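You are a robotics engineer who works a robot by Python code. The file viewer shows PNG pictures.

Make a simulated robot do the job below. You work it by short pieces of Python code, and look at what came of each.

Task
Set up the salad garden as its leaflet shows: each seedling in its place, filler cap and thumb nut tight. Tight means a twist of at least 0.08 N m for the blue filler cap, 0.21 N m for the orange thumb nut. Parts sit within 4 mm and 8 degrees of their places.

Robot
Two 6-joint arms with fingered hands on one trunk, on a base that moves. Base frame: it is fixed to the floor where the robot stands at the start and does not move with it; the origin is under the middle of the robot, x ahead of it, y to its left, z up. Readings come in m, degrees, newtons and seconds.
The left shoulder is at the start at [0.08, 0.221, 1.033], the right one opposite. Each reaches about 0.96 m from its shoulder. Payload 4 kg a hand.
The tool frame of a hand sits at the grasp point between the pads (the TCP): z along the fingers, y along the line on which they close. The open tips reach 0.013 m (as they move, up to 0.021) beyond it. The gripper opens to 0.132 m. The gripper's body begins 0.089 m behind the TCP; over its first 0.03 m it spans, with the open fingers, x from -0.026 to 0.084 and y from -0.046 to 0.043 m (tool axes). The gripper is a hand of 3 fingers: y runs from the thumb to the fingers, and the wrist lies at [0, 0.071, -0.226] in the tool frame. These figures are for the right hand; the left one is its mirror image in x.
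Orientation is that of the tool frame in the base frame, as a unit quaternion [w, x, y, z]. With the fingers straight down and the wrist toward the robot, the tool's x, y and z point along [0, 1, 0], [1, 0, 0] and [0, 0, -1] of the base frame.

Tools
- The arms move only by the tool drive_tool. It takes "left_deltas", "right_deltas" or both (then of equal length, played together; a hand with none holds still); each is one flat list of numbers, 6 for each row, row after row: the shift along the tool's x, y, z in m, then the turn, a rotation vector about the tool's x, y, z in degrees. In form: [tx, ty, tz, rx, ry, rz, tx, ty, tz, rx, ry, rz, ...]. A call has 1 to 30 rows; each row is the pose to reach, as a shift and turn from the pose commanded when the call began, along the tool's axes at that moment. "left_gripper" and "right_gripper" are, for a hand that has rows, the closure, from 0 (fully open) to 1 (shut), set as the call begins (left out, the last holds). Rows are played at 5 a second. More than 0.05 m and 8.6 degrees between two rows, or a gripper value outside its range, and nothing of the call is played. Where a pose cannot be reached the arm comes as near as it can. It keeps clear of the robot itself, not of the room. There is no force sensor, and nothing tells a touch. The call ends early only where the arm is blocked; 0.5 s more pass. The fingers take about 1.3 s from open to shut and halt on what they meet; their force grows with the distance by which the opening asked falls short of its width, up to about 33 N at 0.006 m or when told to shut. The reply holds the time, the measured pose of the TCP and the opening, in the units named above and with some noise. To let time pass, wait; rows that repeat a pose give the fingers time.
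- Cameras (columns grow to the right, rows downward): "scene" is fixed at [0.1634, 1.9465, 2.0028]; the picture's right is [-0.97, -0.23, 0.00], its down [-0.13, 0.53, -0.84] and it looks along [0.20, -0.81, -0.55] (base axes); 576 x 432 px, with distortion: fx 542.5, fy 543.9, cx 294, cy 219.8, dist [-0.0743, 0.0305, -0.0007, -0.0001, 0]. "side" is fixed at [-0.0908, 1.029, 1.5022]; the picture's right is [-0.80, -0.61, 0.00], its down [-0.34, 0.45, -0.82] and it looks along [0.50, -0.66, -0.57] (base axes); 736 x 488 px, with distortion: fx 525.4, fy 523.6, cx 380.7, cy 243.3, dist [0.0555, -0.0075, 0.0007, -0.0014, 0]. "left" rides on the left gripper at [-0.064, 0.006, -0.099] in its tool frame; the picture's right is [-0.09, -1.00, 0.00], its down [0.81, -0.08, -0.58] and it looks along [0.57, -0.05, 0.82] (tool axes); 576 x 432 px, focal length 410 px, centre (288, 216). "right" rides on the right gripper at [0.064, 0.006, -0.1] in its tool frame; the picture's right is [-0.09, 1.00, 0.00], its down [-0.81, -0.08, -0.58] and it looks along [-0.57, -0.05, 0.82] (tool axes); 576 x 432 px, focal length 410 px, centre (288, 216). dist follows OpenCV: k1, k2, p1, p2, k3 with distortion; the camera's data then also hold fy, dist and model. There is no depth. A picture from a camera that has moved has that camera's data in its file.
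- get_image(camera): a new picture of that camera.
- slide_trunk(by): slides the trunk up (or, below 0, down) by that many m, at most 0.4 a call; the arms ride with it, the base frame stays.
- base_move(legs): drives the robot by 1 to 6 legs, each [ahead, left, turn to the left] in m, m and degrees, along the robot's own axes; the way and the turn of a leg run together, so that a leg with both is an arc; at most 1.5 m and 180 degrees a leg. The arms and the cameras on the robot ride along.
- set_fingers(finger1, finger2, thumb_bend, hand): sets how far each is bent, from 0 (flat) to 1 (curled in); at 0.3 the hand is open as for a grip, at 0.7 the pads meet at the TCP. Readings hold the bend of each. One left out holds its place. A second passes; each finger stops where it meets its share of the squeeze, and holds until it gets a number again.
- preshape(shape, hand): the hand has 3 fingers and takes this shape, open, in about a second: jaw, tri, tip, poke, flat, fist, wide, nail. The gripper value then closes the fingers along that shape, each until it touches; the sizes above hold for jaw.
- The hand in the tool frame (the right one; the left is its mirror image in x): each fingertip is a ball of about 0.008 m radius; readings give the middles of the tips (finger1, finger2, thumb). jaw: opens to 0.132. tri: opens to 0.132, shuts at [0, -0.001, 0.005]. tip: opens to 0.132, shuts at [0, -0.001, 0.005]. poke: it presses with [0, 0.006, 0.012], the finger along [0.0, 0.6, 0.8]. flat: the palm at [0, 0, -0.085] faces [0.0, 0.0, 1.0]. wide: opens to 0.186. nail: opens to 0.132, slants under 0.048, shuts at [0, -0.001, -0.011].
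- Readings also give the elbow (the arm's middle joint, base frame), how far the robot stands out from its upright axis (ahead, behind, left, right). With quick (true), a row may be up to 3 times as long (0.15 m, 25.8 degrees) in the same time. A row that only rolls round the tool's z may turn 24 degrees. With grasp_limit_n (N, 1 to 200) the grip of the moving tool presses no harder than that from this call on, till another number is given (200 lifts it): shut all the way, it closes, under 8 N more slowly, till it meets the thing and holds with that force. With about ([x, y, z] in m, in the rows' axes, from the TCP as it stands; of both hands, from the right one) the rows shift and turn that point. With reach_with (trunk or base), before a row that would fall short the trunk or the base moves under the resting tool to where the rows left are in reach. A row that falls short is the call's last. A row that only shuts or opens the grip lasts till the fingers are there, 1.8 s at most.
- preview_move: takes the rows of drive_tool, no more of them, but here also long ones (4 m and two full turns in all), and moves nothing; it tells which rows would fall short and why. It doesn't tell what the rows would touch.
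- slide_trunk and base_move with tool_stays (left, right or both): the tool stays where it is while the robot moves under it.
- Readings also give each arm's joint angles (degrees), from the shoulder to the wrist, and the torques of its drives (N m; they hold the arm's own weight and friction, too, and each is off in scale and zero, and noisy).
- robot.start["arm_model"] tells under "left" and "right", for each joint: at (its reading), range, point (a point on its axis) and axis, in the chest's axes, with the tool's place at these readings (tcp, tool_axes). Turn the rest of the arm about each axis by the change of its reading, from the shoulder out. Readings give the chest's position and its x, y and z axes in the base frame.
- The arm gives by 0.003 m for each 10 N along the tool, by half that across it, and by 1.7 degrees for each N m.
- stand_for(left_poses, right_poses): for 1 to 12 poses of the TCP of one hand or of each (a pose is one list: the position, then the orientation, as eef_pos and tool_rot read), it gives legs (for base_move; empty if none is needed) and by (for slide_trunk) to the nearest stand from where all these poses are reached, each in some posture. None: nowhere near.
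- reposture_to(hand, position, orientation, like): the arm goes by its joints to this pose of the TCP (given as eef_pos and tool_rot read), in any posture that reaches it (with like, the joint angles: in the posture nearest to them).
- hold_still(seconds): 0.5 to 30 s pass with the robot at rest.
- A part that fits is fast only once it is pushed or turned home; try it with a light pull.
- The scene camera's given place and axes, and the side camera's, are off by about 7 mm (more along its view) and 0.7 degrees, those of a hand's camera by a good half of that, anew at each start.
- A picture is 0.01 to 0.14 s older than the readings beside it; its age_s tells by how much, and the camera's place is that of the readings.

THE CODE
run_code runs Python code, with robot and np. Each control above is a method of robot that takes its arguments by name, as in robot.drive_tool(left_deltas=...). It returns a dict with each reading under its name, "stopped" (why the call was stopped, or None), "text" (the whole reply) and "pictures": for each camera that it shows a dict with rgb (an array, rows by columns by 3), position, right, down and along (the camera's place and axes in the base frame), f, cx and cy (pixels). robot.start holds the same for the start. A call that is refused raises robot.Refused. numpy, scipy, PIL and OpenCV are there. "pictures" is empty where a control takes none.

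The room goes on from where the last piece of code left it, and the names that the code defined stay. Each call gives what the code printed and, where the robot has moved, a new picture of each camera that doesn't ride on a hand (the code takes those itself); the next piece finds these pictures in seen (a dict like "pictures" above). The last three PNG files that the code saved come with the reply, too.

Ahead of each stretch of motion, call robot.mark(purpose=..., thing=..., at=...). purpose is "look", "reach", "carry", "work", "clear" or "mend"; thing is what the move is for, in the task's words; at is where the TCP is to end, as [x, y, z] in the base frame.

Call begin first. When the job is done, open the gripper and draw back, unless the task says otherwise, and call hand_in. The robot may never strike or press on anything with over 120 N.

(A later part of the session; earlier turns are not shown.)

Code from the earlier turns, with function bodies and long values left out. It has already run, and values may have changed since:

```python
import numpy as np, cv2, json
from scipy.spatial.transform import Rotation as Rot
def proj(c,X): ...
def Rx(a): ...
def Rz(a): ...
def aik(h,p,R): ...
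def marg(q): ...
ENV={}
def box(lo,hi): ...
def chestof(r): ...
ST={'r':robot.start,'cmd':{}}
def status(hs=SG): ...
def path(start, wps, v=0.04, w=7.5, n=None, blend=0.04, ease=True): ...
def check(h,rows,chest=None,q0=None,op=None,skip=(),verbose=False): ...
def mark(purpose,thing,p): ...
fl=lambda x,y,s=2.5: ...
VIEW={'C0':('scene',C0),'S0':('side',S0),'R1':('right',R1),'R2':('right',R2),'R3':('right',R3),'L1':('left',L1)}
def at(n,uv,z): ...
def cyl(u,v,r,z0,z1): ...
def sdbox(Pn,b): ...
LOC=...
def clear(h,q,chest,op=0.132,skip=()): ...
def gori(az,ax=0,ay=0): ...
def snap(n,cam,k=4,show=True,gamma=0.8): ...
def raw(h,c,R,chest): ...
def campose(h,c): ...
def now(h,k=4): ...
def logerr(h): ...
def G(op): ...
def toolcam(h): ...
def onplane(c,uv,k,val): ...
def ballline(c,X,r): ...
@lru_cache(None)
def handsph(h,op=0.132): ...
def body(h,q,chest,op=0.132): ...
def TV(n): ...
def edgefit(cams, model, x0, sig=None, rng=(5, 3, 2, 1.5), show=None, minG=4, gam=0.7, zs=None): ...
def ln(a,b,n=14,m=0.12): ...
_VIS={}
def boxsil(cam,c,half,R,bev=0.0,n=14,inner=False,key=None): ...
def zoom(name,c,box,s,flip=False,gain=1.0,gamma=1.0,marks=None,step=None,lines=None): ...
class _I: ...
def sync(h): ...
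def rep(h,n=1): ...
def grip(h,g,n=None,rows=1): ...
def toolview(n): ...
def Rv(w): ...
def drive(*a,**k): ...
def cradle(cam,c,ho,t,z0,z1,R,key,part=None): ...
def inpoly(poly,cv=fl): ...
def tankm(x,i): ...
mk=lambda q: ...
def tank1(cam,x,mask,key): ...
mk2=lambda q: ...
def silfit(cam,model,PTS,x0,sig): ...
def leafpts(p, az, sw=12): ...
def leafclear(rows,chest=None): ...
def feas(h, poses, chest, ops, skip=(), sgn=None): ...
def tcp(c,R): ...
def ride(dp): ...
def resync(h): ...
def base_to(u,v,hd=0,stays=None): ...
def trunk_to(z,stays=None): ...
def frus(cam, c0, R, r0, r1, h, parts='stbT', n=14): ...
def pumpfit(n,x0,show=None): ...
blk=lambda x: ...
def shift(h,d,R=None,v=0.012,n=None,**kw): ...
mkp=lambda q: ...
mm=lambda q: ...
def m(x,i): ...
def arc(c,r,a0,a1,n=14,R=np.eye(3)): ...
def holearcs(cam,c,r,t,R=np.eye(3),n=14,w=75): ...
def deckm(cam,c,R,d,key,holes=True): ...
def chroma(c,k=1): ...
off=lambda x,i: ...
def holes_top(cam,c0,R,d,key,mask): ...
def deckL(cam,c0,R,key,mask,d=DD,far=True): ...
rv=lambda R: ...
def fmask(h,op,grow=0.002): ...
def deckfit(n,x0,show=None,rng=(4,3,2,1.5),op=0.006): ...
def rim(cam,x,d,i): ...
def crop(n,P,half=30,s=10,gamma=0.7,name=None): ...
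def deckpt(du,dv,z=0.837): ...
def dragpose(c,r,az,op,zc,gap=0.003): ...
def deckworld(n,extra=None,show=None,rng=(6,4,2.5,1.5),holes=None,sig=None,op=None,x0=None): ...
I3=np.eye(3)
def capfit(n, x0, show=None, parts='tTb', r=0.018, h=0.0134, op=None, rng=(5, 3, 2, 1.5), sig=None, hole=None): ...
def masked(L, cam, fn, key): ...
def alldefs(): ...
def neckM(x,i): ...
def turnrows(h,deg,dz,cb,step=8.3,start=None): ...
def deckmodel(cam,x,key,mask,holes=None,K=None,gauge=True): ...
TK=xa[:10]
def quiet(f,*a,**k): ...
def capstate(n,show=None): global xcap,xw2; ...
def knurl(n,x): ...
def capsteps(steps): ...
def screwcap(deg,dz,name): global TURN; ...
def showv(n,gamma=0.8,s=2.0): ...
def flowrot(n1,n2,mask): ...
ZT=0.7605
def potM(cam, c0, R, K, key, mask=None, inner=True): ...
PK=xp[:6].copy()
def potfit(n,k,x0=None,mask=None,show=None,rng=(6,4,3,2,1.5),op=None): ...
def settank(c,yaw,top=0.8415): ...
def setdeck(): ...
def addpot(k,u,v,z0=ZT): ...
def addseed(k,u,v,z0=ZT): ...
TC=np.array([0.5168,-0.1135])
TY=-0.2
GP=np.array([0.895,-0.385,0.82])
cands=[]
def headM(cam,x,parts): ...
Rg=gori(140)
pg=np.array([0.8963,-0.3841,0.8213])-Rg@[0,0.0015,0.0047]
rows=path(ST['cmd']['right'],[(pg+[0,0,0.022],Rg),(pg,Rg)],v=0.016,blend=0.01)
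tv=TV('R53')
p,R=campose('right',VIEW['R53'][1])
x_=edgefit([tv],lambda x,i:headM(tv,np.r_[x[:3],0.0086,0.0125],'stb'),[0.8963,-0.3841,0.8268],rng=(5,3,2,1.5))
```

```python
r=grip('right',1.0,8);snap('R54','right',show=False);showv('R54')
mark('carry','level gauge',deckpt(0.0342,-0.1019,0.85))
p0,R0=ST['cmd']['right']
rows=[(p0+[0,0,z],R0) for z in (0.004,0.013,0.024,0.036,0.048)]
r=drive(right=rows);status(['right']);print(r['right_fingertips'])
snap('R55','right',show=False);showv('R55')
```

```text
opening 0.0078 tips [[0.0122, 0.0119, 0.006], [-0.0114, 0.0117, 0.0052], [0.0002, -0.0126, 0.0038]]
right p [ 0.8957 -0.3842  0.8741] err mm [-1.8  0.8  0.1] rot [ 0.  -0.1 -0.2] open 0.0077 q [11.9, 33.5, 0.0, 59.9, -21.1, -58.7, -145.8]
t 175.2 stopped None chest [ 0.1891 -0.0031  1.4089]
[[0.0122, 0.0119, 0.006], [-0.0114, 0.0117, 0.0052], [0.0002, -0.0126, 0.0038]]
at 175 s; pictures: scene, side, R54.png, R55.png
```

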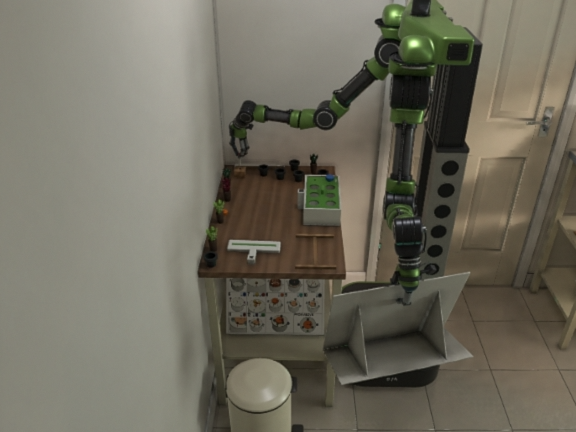

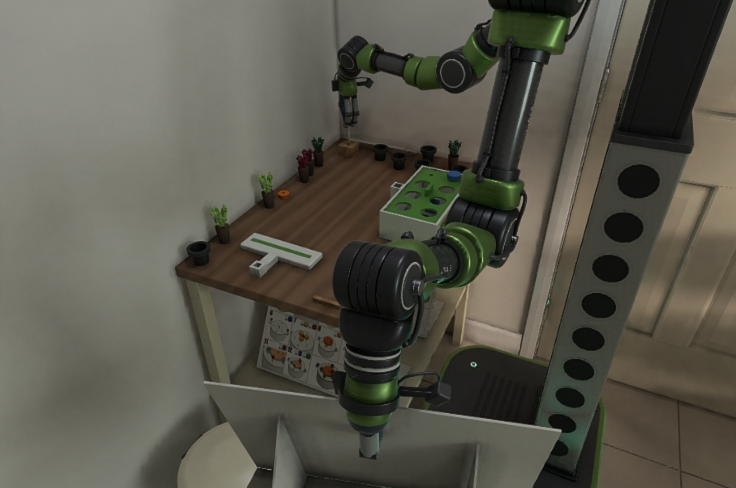

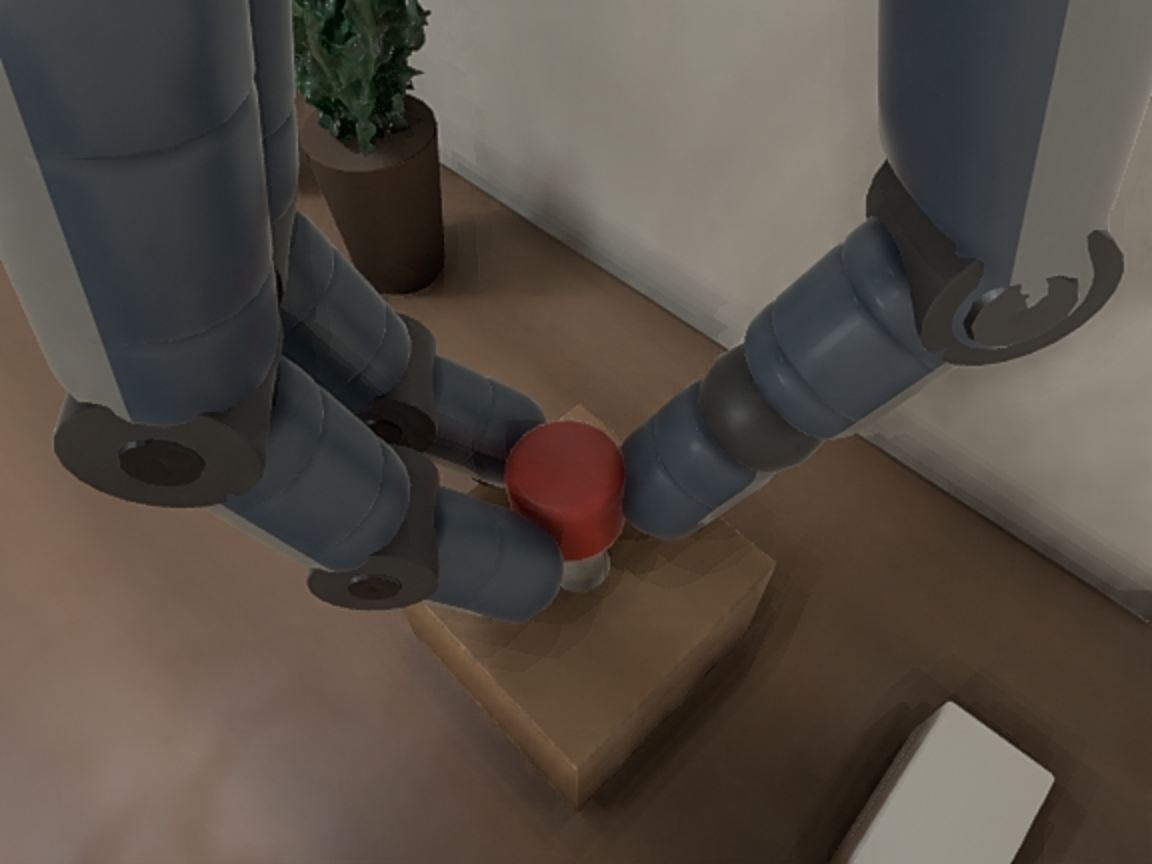

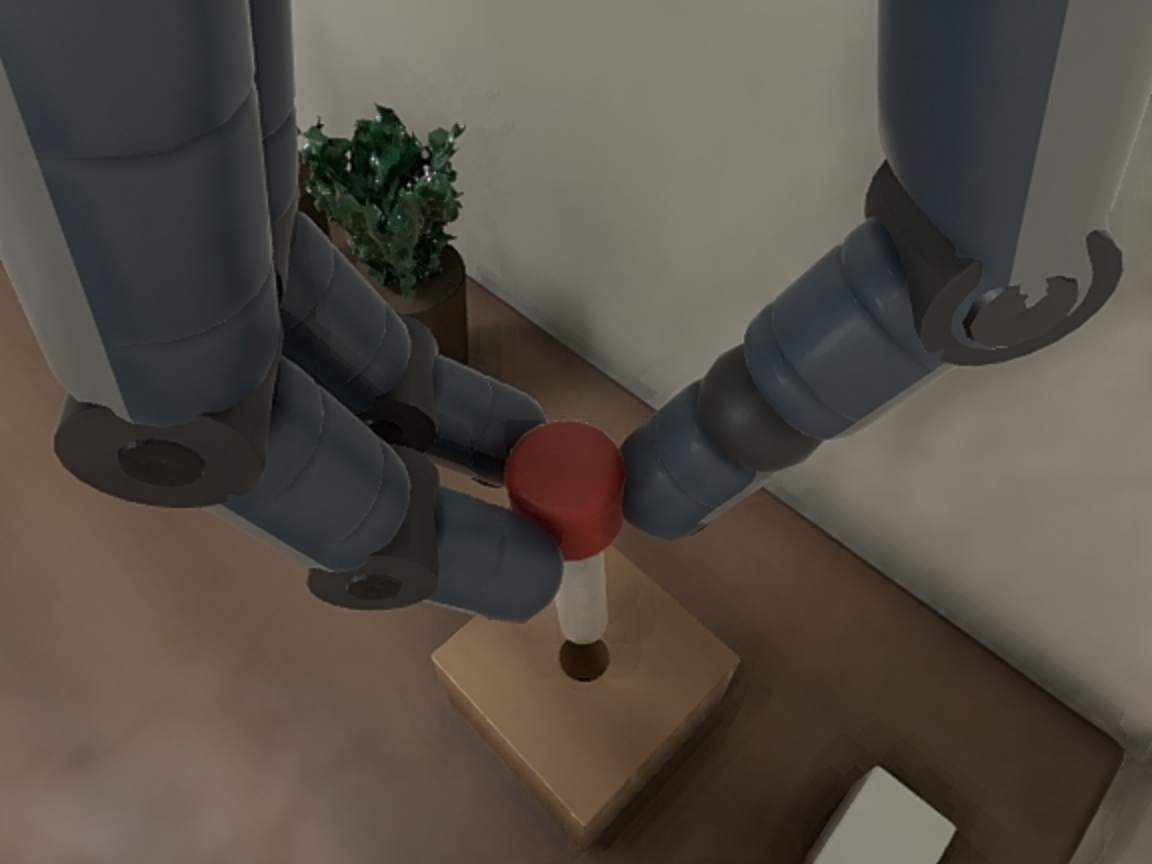

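```python
zoom('f1.png',VIEW['R55'][1],(245,75,335,235),7,flip=True,gamma=0.7)
s=snap('S55','side',k=12,show=False);ts=TV('S55');p,R=campose('right',VIEW['R55'][1])
uv=proj(ts,p+[0,0,-0.03]);zoom('f2.png',s,(uv[0]-25,uv[1]-30,uv[0]+25,uv[1]+30),16,gamma=0.7)
t55=TV('R55');h0=at('R55',fl(584,659,2),0.794)
xh=edgefit([t55],lambda x,i:[arc(np.array([x[0],x[1],0.794]),x[2],0,360,30)],[h0[0],h0[1],0.0055],rng=(2,1.5))
p4,R4=campose('right',VIEW['R54'][1]);print('hole in tool at grasp',R4.T@(np.r_[xh[:2],0.794]-p4))
t54=toolview('R54');_VIS.clear();fm=fmask('right',0.008,0.0005)
xhd=edgefit([t54],lambda x,i:masked(frus(t54,np.array([x[0],x[1],x[2]]),Rx(180)@Rv([x[3],0,0]),0.0086,0.0086,0.0125,'stb'),t54,inpoly([(400,480),(530,500),(570,560),(560,620),(400,600)],lambda a,b:fl(a,b,2)),'h'),[0.0003,0.0025,0.0095,3],rng=(4,3,2,1.5),sig=[1,1,0.001,2])
```

```text
fit n 27 / 30 med px 0.19 p85 0.32 x [ 0.8966 -0.3847  0.0057]
hole in tool at grasp [-0.0001  0.0008  0.0307]
fit n 60 / 60 med px 0.35 p85 0.98 x [0.0004 0.0022 0.0094 3.1204]
at 175 s; pictures: f1.png, f2.png
```

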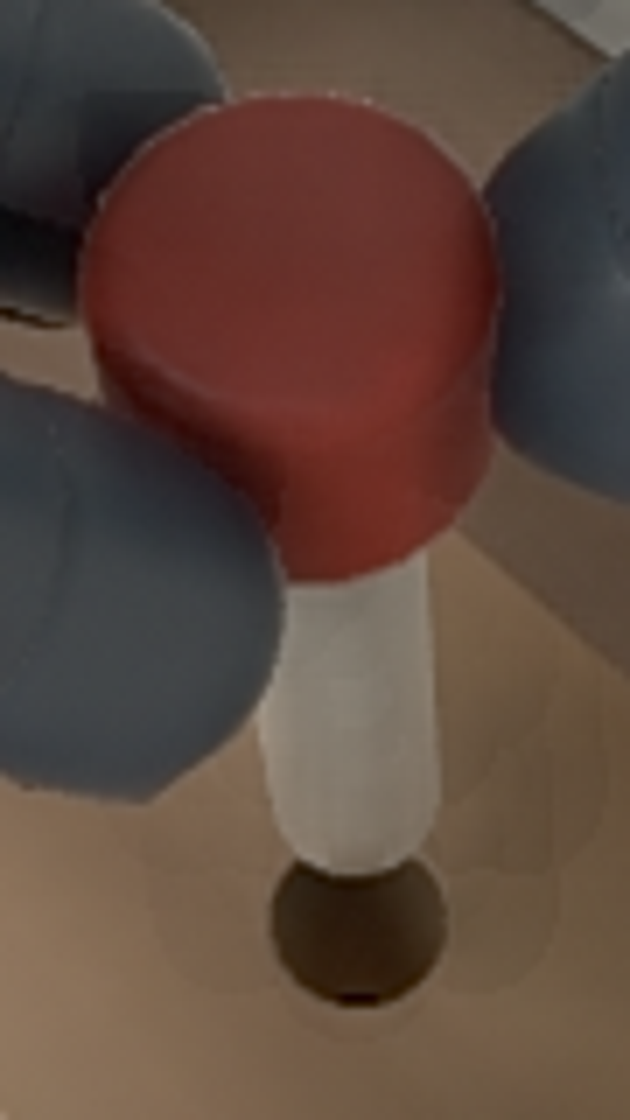

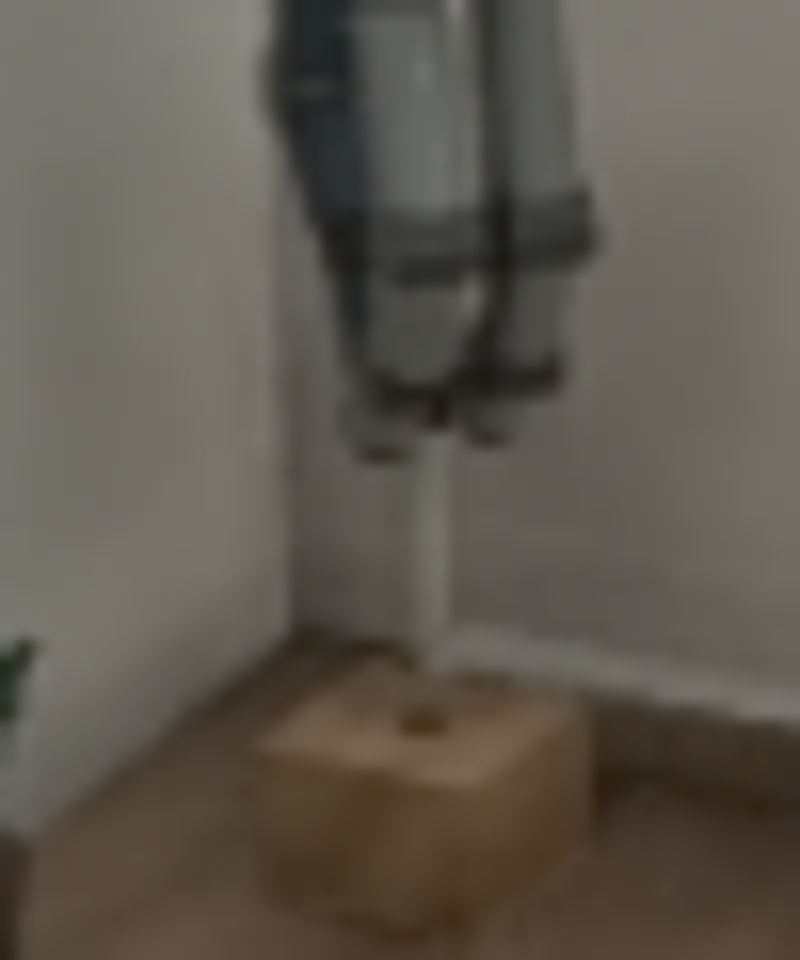

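```python
def stemfit(n,x0,zt=0.0640,show=None,rng=(4,3,2,1.5),rs=None,extra=None):
    tv=toolview(n);_VIS.clear();top=np.array([0.0004,0.0022,0.0094])
    m1=inpoly([(400,480),(530,500),(568,555),(563,600),(540,630),(400,600)],lambda a,b:fl(a,b,2));m2=inpoly([(500,440),(630,440),(625,540),(590,563),(540,563)],lambda a,b:fl(a,b,2))
    def M(x,i):
        b=np.array([x[0],x[1],zt]);a=top+[0,x[3],0]-b;l=np.linalg.norm(a);a/=l;e1=np.cross([0,1.,0],a);e1/=np.linalg.norm(e1);R=np.array([e1,np.cross(a,e1),a]).T
        return masked(frus(tv,b,R,x[2],x[2],l,'sb',n=16),tv,lambda q:m1(q)|m2(q),'st')
    return edgefit([tv],M,x0,rng=rng,show=show,minG=2,sig=[1,1,1 if rs is None else 1e-6,0.001])
for zt in (0.060,0.064,0.068): xs=stemfit('R55',[-0.001-(zt-0.064)*0.4,-0.001,0.0049,0],zt,show='f1.png' if zt==0.064 else None)
xs=stemfit('R55',[-0.001,-0.001,0.0049,0])
```

```text
fit n 47 / 48 med px 0.17 p85 0.25 x [-0.0018 -0.0006  0.005  -0.0001]
fit n 48 / 48 med px 0.16 p85 0.27 x [-0.0034 -0.0008  0.0051  0.    ]
fit n 48 / 48 med px 0.16 p85 0.27 x [-0.005  -0.001   0.0052  0.0001]
fit n 48 / 48 med px 0.16 p85 0.27 x [-0.0034 -0.0008  0.0051  0.    ]
at 175 s; pictures: f1.png
```

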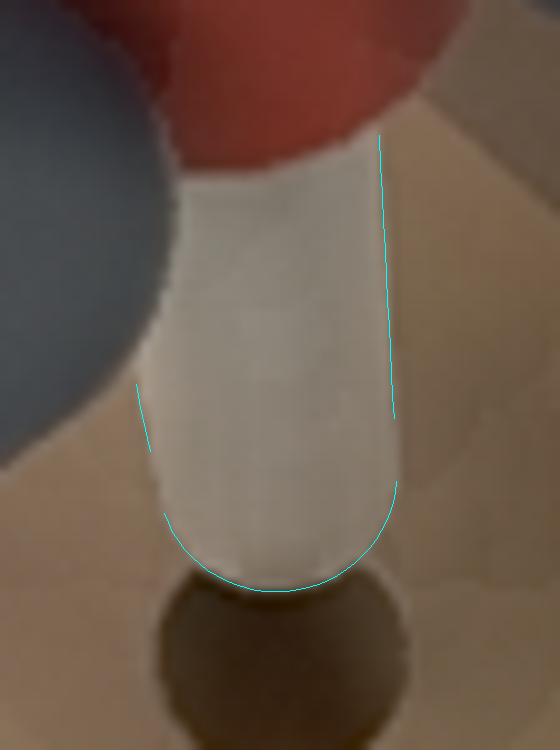

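```python
GT=np.array([-0.0018,-0.0006,0.060]);GH=np.array([0.0004,0.0022,0.0094])
def upright(az,axis):
    # orientation near gori(az) that turns the tool-frame direction axis straight down
    R=gori(az);a=R@axis/np.linalg.norm(axis);w=np.cross(a,[0,0,-1.]);s=np.linalg.norm(w)
    return Rot.from_rotvec(w/max(s,1e-9)*np.arcsin(s)).as_matrix()@R
Rg=upright(142,GT-GH);HO=deckpt(0.0342,-0.1019)
ph=HO+[0,0,0.015]-Rg@GT
rows=path(ST['cmd']['right'],[((0.84,-0.35,0.92),gori(140)),((0.62,-0.245,0.93),Rg),(ph,Rg)],v=0.045)
check('right',rows,op=0.008,skip=('gauge',));ENV.pop('gauge')
r=drive(right=rows);status(['right'])
snap('R56','right',show=False);showv('R56')
gm=inpoly([(500,420),(630,420),(625,540),(612,650),(550,650),(500,540)],lambda a,b:fl(a,b,2))
xw2=deckworld('R56',extra=gm,op=0.008,x0=np.r_[TC,0.837,TY]);xs=stemfit('R56',[GT[0],GT[1],0.005,0],0.060,rs=1)
def gaugeoff(n,xw,xs,direct=True):
    p,R=campose('right',VIEW[n][1]);ho=xw[:3]+Rz(xw[3])@[TK[7],TK[8],0];tip=p+R@[xs[0],xs[1],0.060]
    print('tip-hole mm',((tip-ho)*1000).round(1))
    if direct:
        tv=TV(n);_VIS.clear();x=edgefit([tv],lambda x,i:masked([arc(np.r_[x[:2],xw[2]],0.0058,0,360,40)],tv,gm,'gh'),ho[:2],rng=(2,1.5));ho=np.r_[x,xw[2]];print('direct',((tip-ho)*1000).round(1))
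    return tip,ho,p,R
tip,ho,p,R=gaugeoff('R56',xw2,xs)
```

```text
right rows 10 clear (0.048, 'rwall', 'cam', 0) joint margin 15.8 max step 13.0 end q [ -11.  -18.    0.  131.  -29.  -89. -137.]
right p [ 0.5502 -0.2158  0.9102] err mm [-3.1  0.7 -1.8] rot [ 0.1 -0.2 -0.1] open 0.007 q [-11.2, -18.8, 0.0, 131.5, -28.5, -88.3, -136.5]
t 177.9 stopped None chest [ 0.1873 -0.003   1.4085]
fit n 72 / 85 med px 0.17 p85 0.63 x [ 0.5157 -0.1134  0.8357 -0.5743]
fit n 42 / 43 med px 0.2 p85 0.5 x [-0.0014 -0.0002  0.005  -0.0001]
tip-hole mm [-2.4 -0.7 14.7]
fit n 18 / 18 med px 0.14 p85 0.35 x [ 0.5488 -0.2165]
direct [-2.3  0.2 14.7]
at 178 s; pictures: scene, side, R56.png
```

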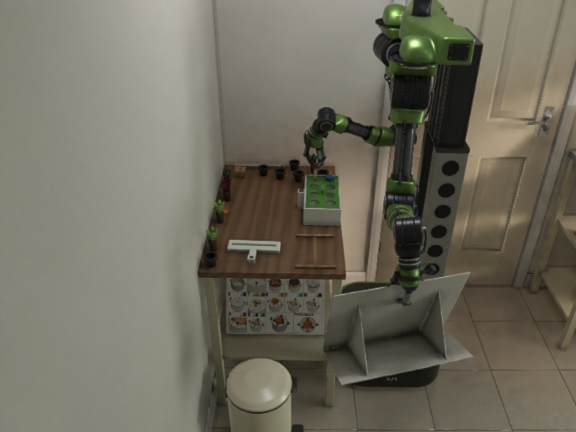

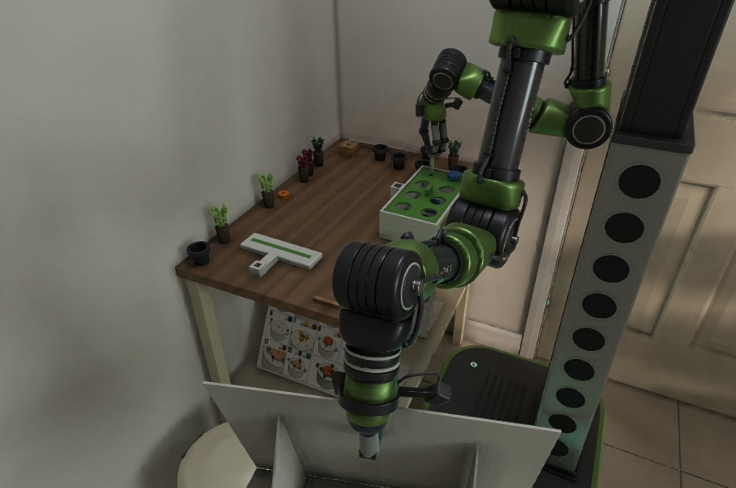

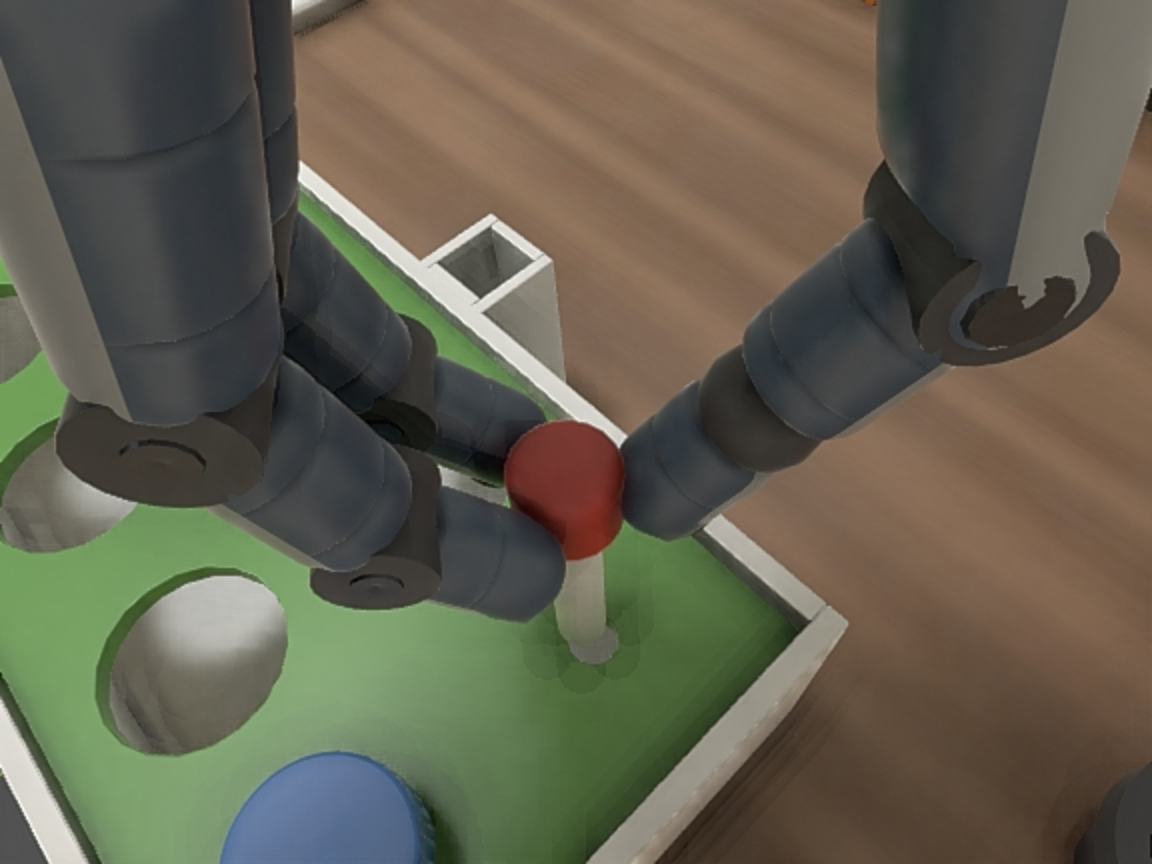

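```python
r=shift('right',(0.0015,0.0002,-0.0118),n=3);status(['right'])
snap('R57','right',show=False)
xw2=deckworld('R57',extra=gm,op=0.008,x0=xw2);xs=stemfit('R57',xs,0.060,rs=1,rng=(2,1.5))
tip,ho,p,R=gaugeoff('R57',xw2,xs,False)
tv=TV('R57');zoom('f1.png',VIEW['R57'][1],(245,85,325,165),12,flip=True,gamma=0.7,lines=[proj(tv,arc(ho,0.0058,0,360,40)),proj(tv,arc(tip,0.005,0,360,40))])
```

```text
right p [ 0.5515 -0.2169  0.8998] err mm [-3.3 -0.6 -0.4] rot [ 0.1  0.  -0. ] open 0.0073 q [-11.1, -18.8, 0.0, 129.7, -28.5, -86.8, -135.7]
t 178.9 stopped None chest [ 0.1871 -0.0031  1.4084]
fit n 68 / 74 med px 0.17 p85 0.54 x [ 0.5167 -0.1134  0.8353 -0.6048]
fit n 41 / 43 med px 0.13 p85 0.3 x [-0.0018  0.      0.005   0.    ]
tip-hole mm [-0.5  0.2  4.3]
at 179 s; pictures: scene, side, f1.png
```

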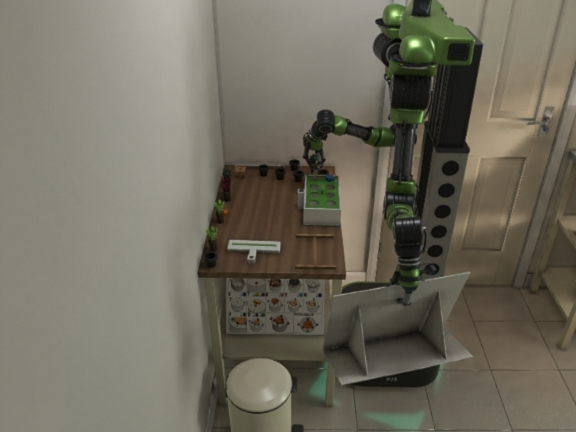

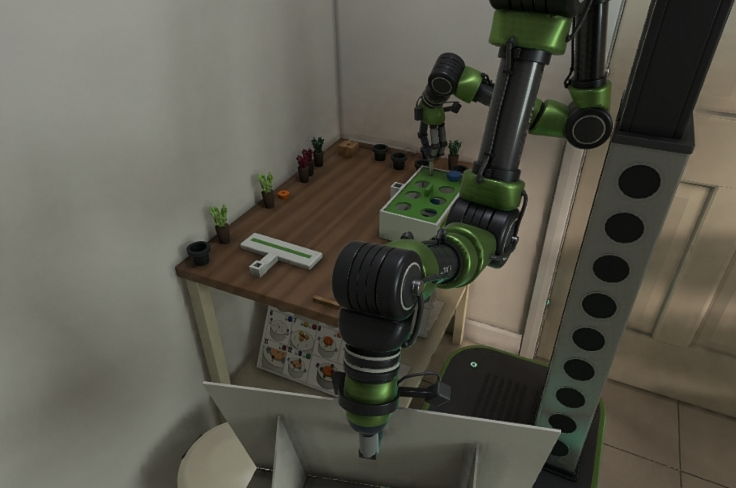

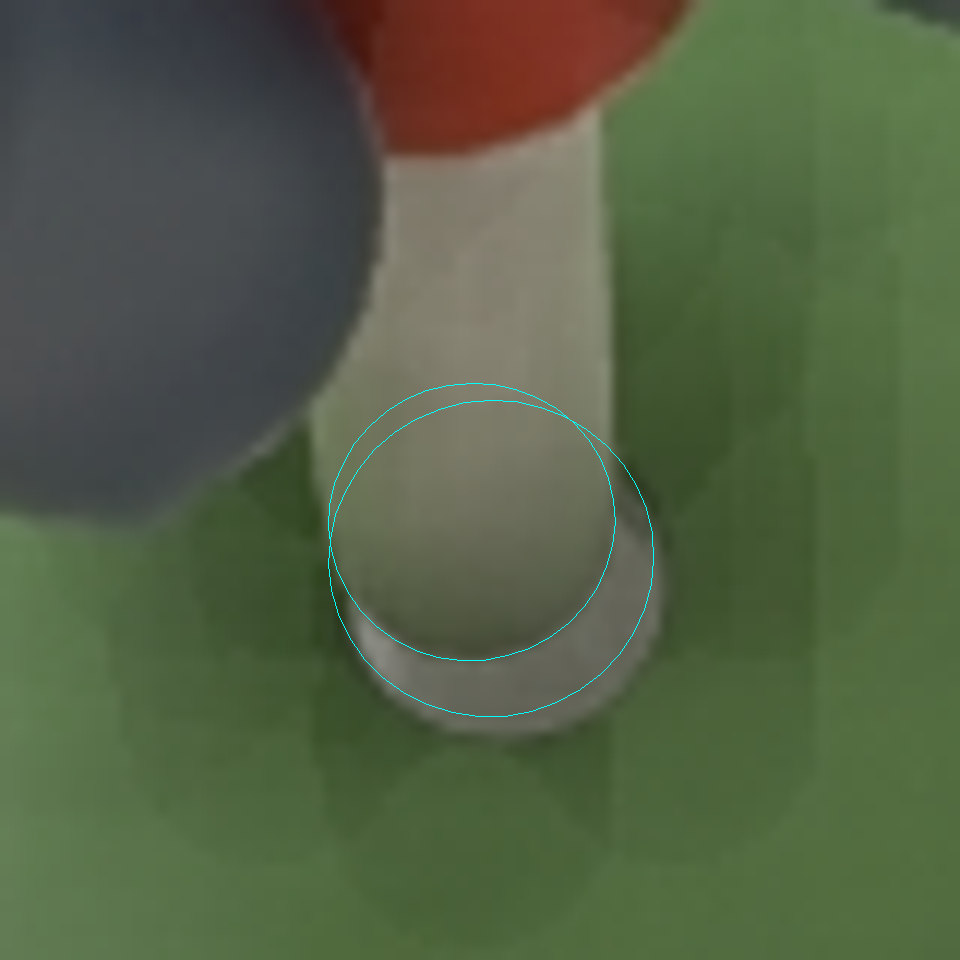

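```python
_VIS.clear();tipm=lambda q:np.linalg.norm(q-proj(tv,tip),axis=1)<13.0
ph_=np.degrees(np.arctan2(*(tv['position']-ho)[1::-1]))
x=edgefit([tv],lambda x,i:masked([arc(np.r_[x[:2],ho[2]],0.0058,ph_-70,ph_+100,40)],tv,tipm,'gh'),ho[:2]+[0,-0.0008],rng=(2,1.5),show='f2.png');print((tip[:2]-x)*1000, (R.T@np.r_[tip[:2]-x,0])*1000)
```

```text
fit n 40 / 40 med px 0.2 p85 0.38 x [ 0.5496 -0.2164]
[-0.2771  0.9572] [-0.5815  0.8091  0.0199]
at 179 s; pictures: f2.png
```

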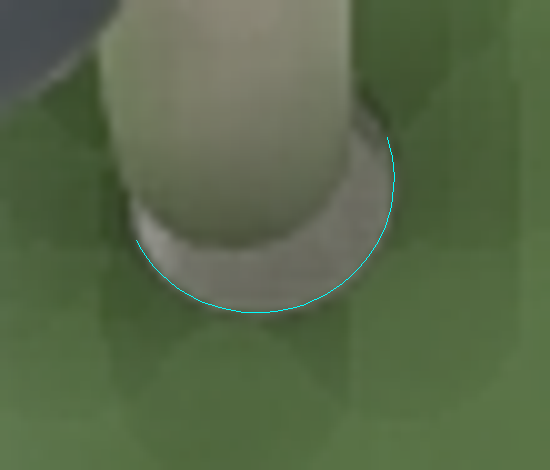

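```python
p0,R0=ST['cmd']['right'];d=np.array([0.0002,-0.0011,0])
r=drive(right=[(p0+d+[0,0,-0.001],R0),(p0+d+[0,0,-0.004],R0),(p0+d+[0,0,-0.008],R0),(p0+d+[0,0,-0.011],R0)]);status(['right']);print(r['right_fingertips'])
snap('R58','right',show=False)
zoom('f1.png',VIEW['R58'][1],(225,85,345,235),7,flip=True,gamma=0.7)
```

```text
right p [ 0.5529 -0.218   0.891 ] err mm [-2.1 -0.5  1.8] rot [ 0.1  0.  -0. ] open 0.0073 q [-10.8, -19.2, 0.0, 128.3, -28.4, -85.1, -135.1]
t 180.0 stopped None chest [ 0.1871 -0.0031  1.4084]
[[0.0122, 0.0119, 0.006], [-0.0114, 0.0117, 0.0052], [0.0002, -0.0126, 0.0038]]
at 180 s; pictures: scene, side, f1.png
```

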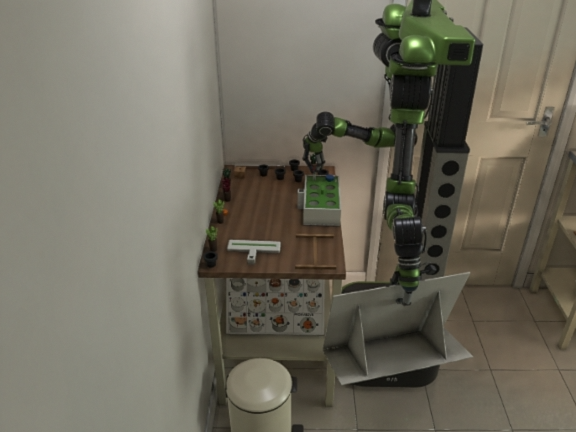

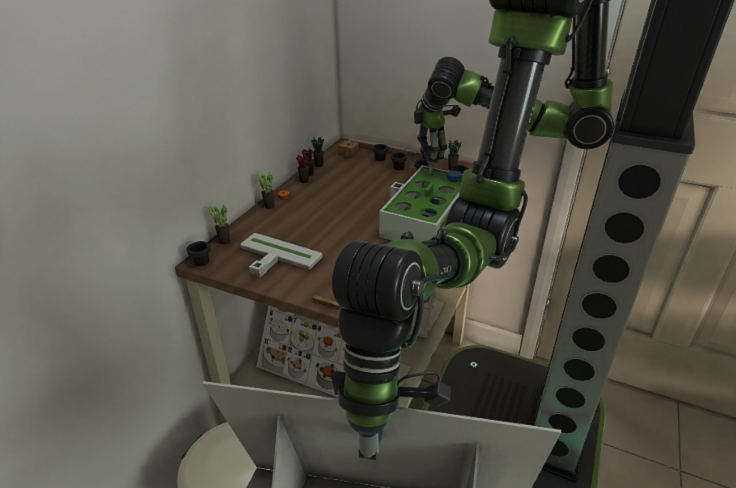

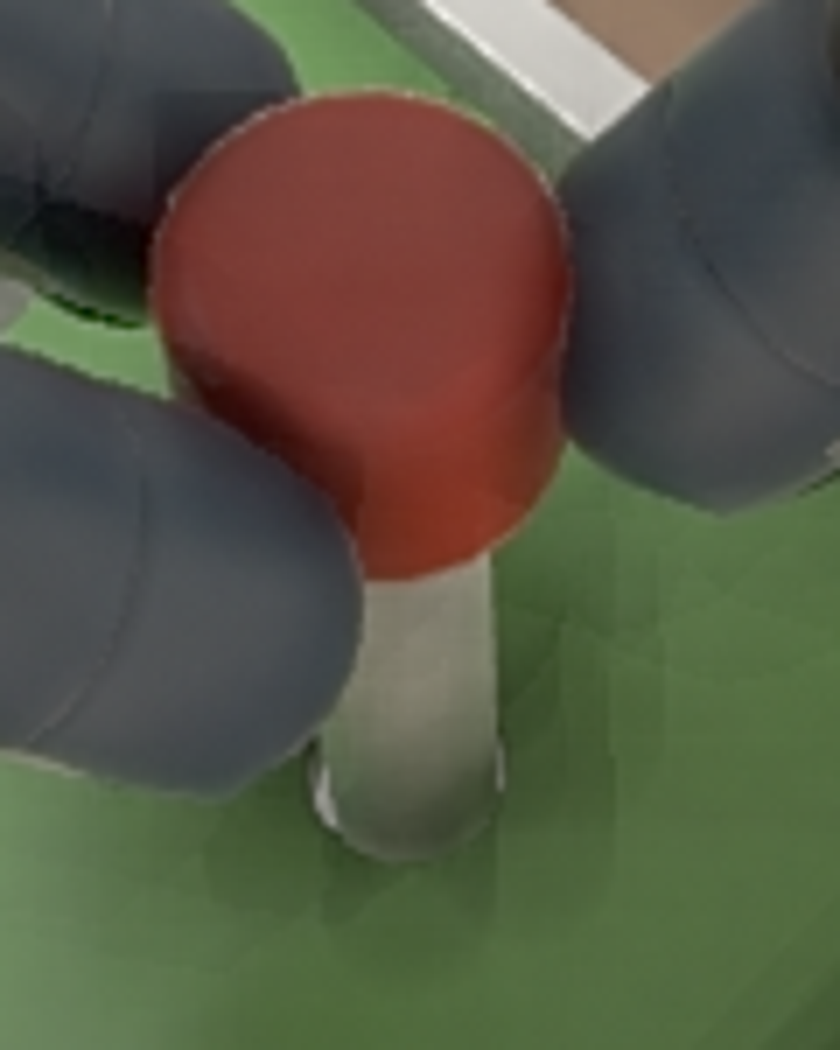

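```python
r=shift('right',(0,0,-0.0355),v=0.012);status(['right'])
mark('clear','level gauge',ST['cmd']['right'][0]+[0,0,0.04])
r=grip('right',G(0.026))
snap('R59','right',show=False);showv('R59')
xw2=deckworld('R59',extra=gm,op=0.026,x0=xw2);tv=TV('R59');ho=xw2[:3]+Rz(xw2[3])@[TK[7],TK[8],0]
x_=edgefit([tv],lambda x,i:headM(tv,np.r_[x[:3],0.0086,0.0125],'stb'),ho+[0,0,0.0135],rng=(8,5,3,2,1.5),show='f1.png');print((x_-ho)*1000)
```

```text
right p [ 0.5526 -0.2176  0.8547] err mm [-2.3 -0.1  1. ] rot [ 0.1  0.  -0. ] open 0.0073 q [-10.9, -20.3, 0.0, 123.1, -28.9, -79.7, -132.0]
t 181.2 stopped None chest [ 0.1871 -0.0031  1.4084]
opening 0.0246 tips [[0.0114, 0.0215, 0.006], [-0.0124, 0.0207, 0.0051], [-0.0004, -0.0225, 0.005]]
fit n 59 / 67 med px 0.2 p85 0.89 x [ 0.5174 -0.1133  0.8353 -0.6402]
fit n 60 / 60 med px 0.2 p85 0.56 x [ 0.5496 -0.2178  0.8538]
[-0.8467 -2.2145 18.4263]
at 182 s; pictures: scene, side, R59.png, f1.png
```

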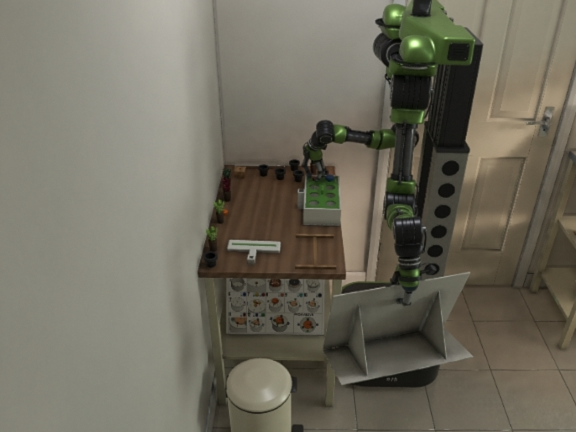

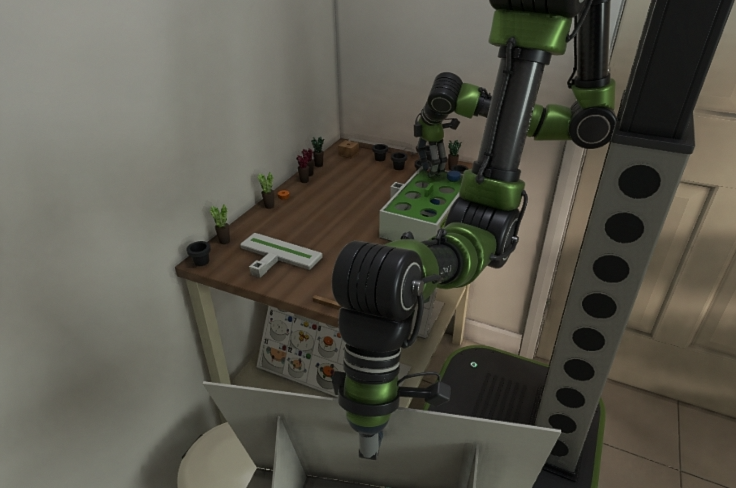

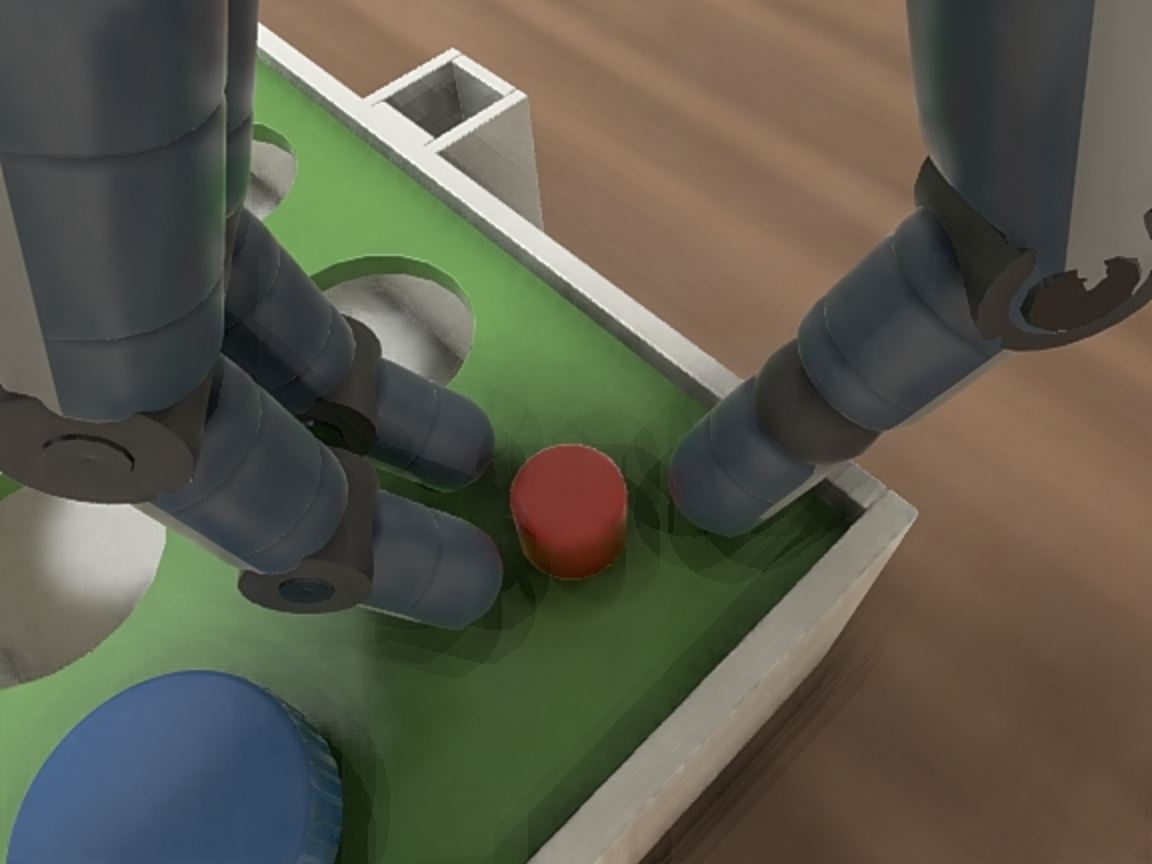

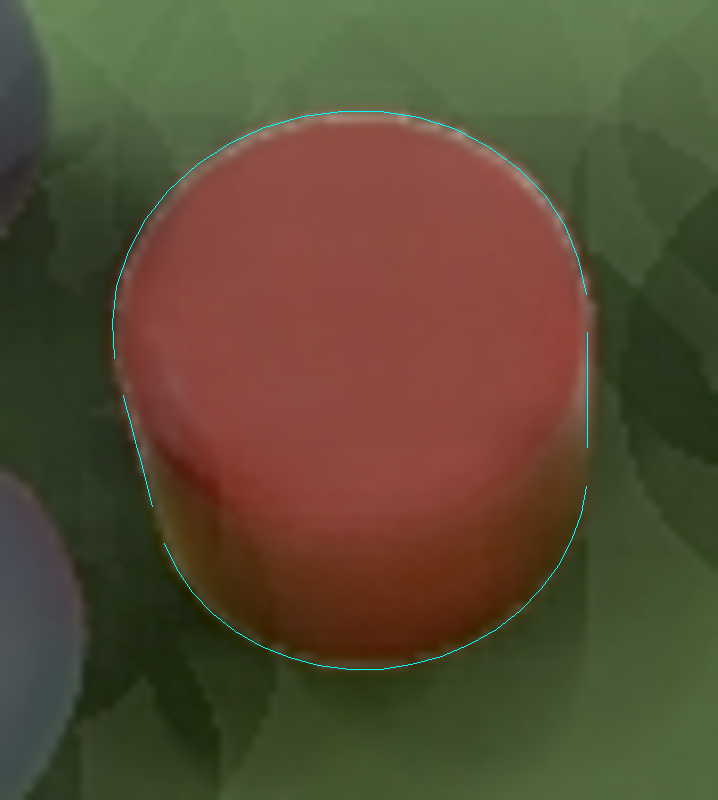

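```python
TY=-0.45;TC=np.array([0.5168,-0.1134]);setdeck();g_=deckpt(0.0342,-0.1019);ENV['gauge']=cyl(g_[0],g_[1],0.009,0.837,0.851)
ENV['rwall']=box((0.17,-0.70,0),(1.2,-0.492,3));ENV['table']=box((0.442,-0.49,0.7285),(0.975,0.336,ZT))
HOLE={'BL':(0.034,0.088),'BM':(0.034,0.023),'BR':(0.034,-0.042),'FL':(-0.034,0.088),'FM':(-0.034,0.023),'FR':(-0.034,-0.042)}
def handclear(h,p,R,op,skip=()):
    H=handsph(h,op if isinstance(op,tuple) else round(op,3));P=H[:,:3]@R.T+p
    return min((round(float((sdbox(P,b)-H[:,3]).min()),4),k) for k,b in ENV.items() if k not in skip)
def qbest(h,p,R,ch):
    s=[q for q in aik(h,ch[1].T@(p-ch[0]),ch[1].T@R)[:2] if q[5]<0];return s[0] if s else None
def droppot(hk,az,op=0.058,off=0.0015):
    R=gori(az);c=deckpt(*HOLE[hk],0.847-0.004)
    for dz in np.arange(0.0,0.03,0.001):
        p=c+[0,0,dz]-R@[0,off,0.0047]
        if handclear('right',p,R,op)[0]>=0.0012: return round(dz*1000),p
ch=chestof(ST['r']);AZ=list(range(70,181,10))
print('pick',AZ)
for k in ('potF','potE','potB','potC'):
    o=[]
    for az in AZ:
        R=gori(az);p=np.r_[LOC[k],ZT+0.038]-R@[0,0.0015,0.0047];q=qbest('right',p,R,ch)
        c_=clear('right',q,ch,0.066,(k,k+'_b'));o.append('%d/%d%s'%(c_[0]*1000,marg(q)*(-1 if q[6]>0 else 1),c_[1][:5] if c_[0]<0.006 else ''))
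    print(k,o)
print('place, empty deck')
for hk in HOLE:
    o=[]
    for az in AZ:
        d,p=droppot(hk,az);q=qbest('right',p,gori(az),ch);q2=qbest('right',p+[0,0,0.05],gori(az),ch);o.append('%d/%d'%(d,min(marg(q),marg(q2))*(-1 if q[6]>0 else 1)))
    print(hk,o)
```

```text
pick [70, 80, 90, 100, 110, 120, 130, 140, 150, 160, 170, 180]
potF ['33/18', '24/24', '14/31', '6/31', '0/30kale2', '-3/29kale2', '-1/25kale2', '5/9kale2', '13/-6', '22/-7', '32/-23', '29/-29']
potE ['26/13', '29/19', '25/26', '23/32', '24/39', '28/42', '26/33', '18/21', '12/7', '8/-7', '7/-5', '8/-19']
potB ['30/16', '32/22', '31/28', '32/34', '28/40', '20/45', '13/34', '6/22', '2/9potC', '0/-4potC', '2/-2potC', '6/-16']
potC ['12/23', '11/28', '11/33', '11/39', '12/45', '10/46', '6/35', '3/22potB', '3/9potB', '6/-5', '3/-3potB', '3/-17potB']
place, empty deck
BL ['4/-27', '4/-23', '4/-18', '4/-13', '4/-7', '4/-1', '4/4', '7/9', '8/16', '8/22', '8/23', '8/22']
BM ['4/-24', '4/-19', '4/-14', '4/-8', '4/-2', '4/3', '4/9', '7/15', '8/20', '23/17', '24/16', '24/15']
BR ['4/-19', '4/-14', '7/-8', '4/-2', '22/1', '24/7', '23/14', '16/16', '23/14', '24/13', '23/12', '8/9']
FL ['4/-32', '4/-28', '4/-23', '4/-18', '4/-13', '6/-7', '8/-2', '8/4', '8/10', '8/16', '8/18', '8/16']
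FM ['4/-28', '4/-24', '4/-19', '4/-13', '4/-7', '17/-3', '23/1', '24/8', '24/12', '24/10', '24/9', '23/8']
FR ['22/-24', '22/-19', '23/-14', '22/-8', '20/-1', '6/6', '8/12', '8/11', '8/9', '8/8', '8/8', '8/7']
at 182 s; pictures: none, as the robot has not moved
```

```python
NV=[60]
def look(h='right',show=False):
    n=h[0].upper()+str(NV[0]);NV[0]+=1;snap(n,h,show=False)
    if show:showv(n)
    return n
def resee(n):
    # take the picture's own pose as the commanded position, so that moves are relative to what it shows
    h=VIEW[n][0];ST['cmd'][h]=(campose(h,VIEW[n][1])[0],ST['cmd'][h][1])
def potpose(n,x0,show=None,rng=(5,3,2,1.5),op=None,sig=(0.004,0.004,0.002,3,3),extra=None):
    _VIS.clear();tv=toolview(n);h=VIEW[n][0];fm=fmask(h,op if op is not None else ST['r'][h+'_opening'],0.001)
    if extra is not None: fm=(lambda q,f=fm:f(q)|extra(q))
    # x: centre of the rim's top and tilt, tool frame
    def M(x,i):
        R=Rx(180)@Rv([x[3],x[4],0]);return potM(tv,np.array(x[:3])-R[:,2]*PK[5],R,PK,'pp',fm)
    return edgefit([tv],M,x0,rng=rng,show=show,minG=1.5,sig=sig)
def potaxis(x): return -(Rx(180)@Rv([x[3],x[4],0]))[:,2]
def potgrasp(k,az,c=None):
    R=gori(az);return np.r_[LOC[k] if c is None else c,ZT+0.0378]-R@[0,0.0012,0.0047],R
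pg,Rg=potgrasp('potE',140);p0,R0=ST['cmd']['right']
rows=path((p0,R0),[(p0+[0,0,0.04],R0),(pg+[-0.01,0.03,0.085],Rg),(pg+[0,0,0.045],Rg)],v=0.035,blend=0.025)
check('right',rows,skip=('gauge','deck'))
mark('reach','pot',pg);r=drive(right=rows);status(['right'])
n=look(show=True);print(potfit(n,'potE',show='f1.png'))
```

```text
right rows 7 clear (0.019, 'tankB', 'finger', 0) joint margin 18.7 max step 6.3 end q [  15.  -11.    0.  114.  -17.  -67. -153.]
right p [ 0.6192 -0.3499  0.8469] err mm [-1.7 -0.1 -1.1] rot [0.1 0.1 0.1] open 0.0242 q [15.8, -11.2, 0.0, 114.0, -16.7, -66.5, -153.8]
t 184.2 stopped None chest [ 0.1875 -0.0034  1.4085]
fit n 80 / 82 med px 0.25 p85 0.69 x [ 0.6218 -0.3487]
[ 0.6218 -0.3487]
at 184 s; pictures: scene, side, R60.png, f1.png
```

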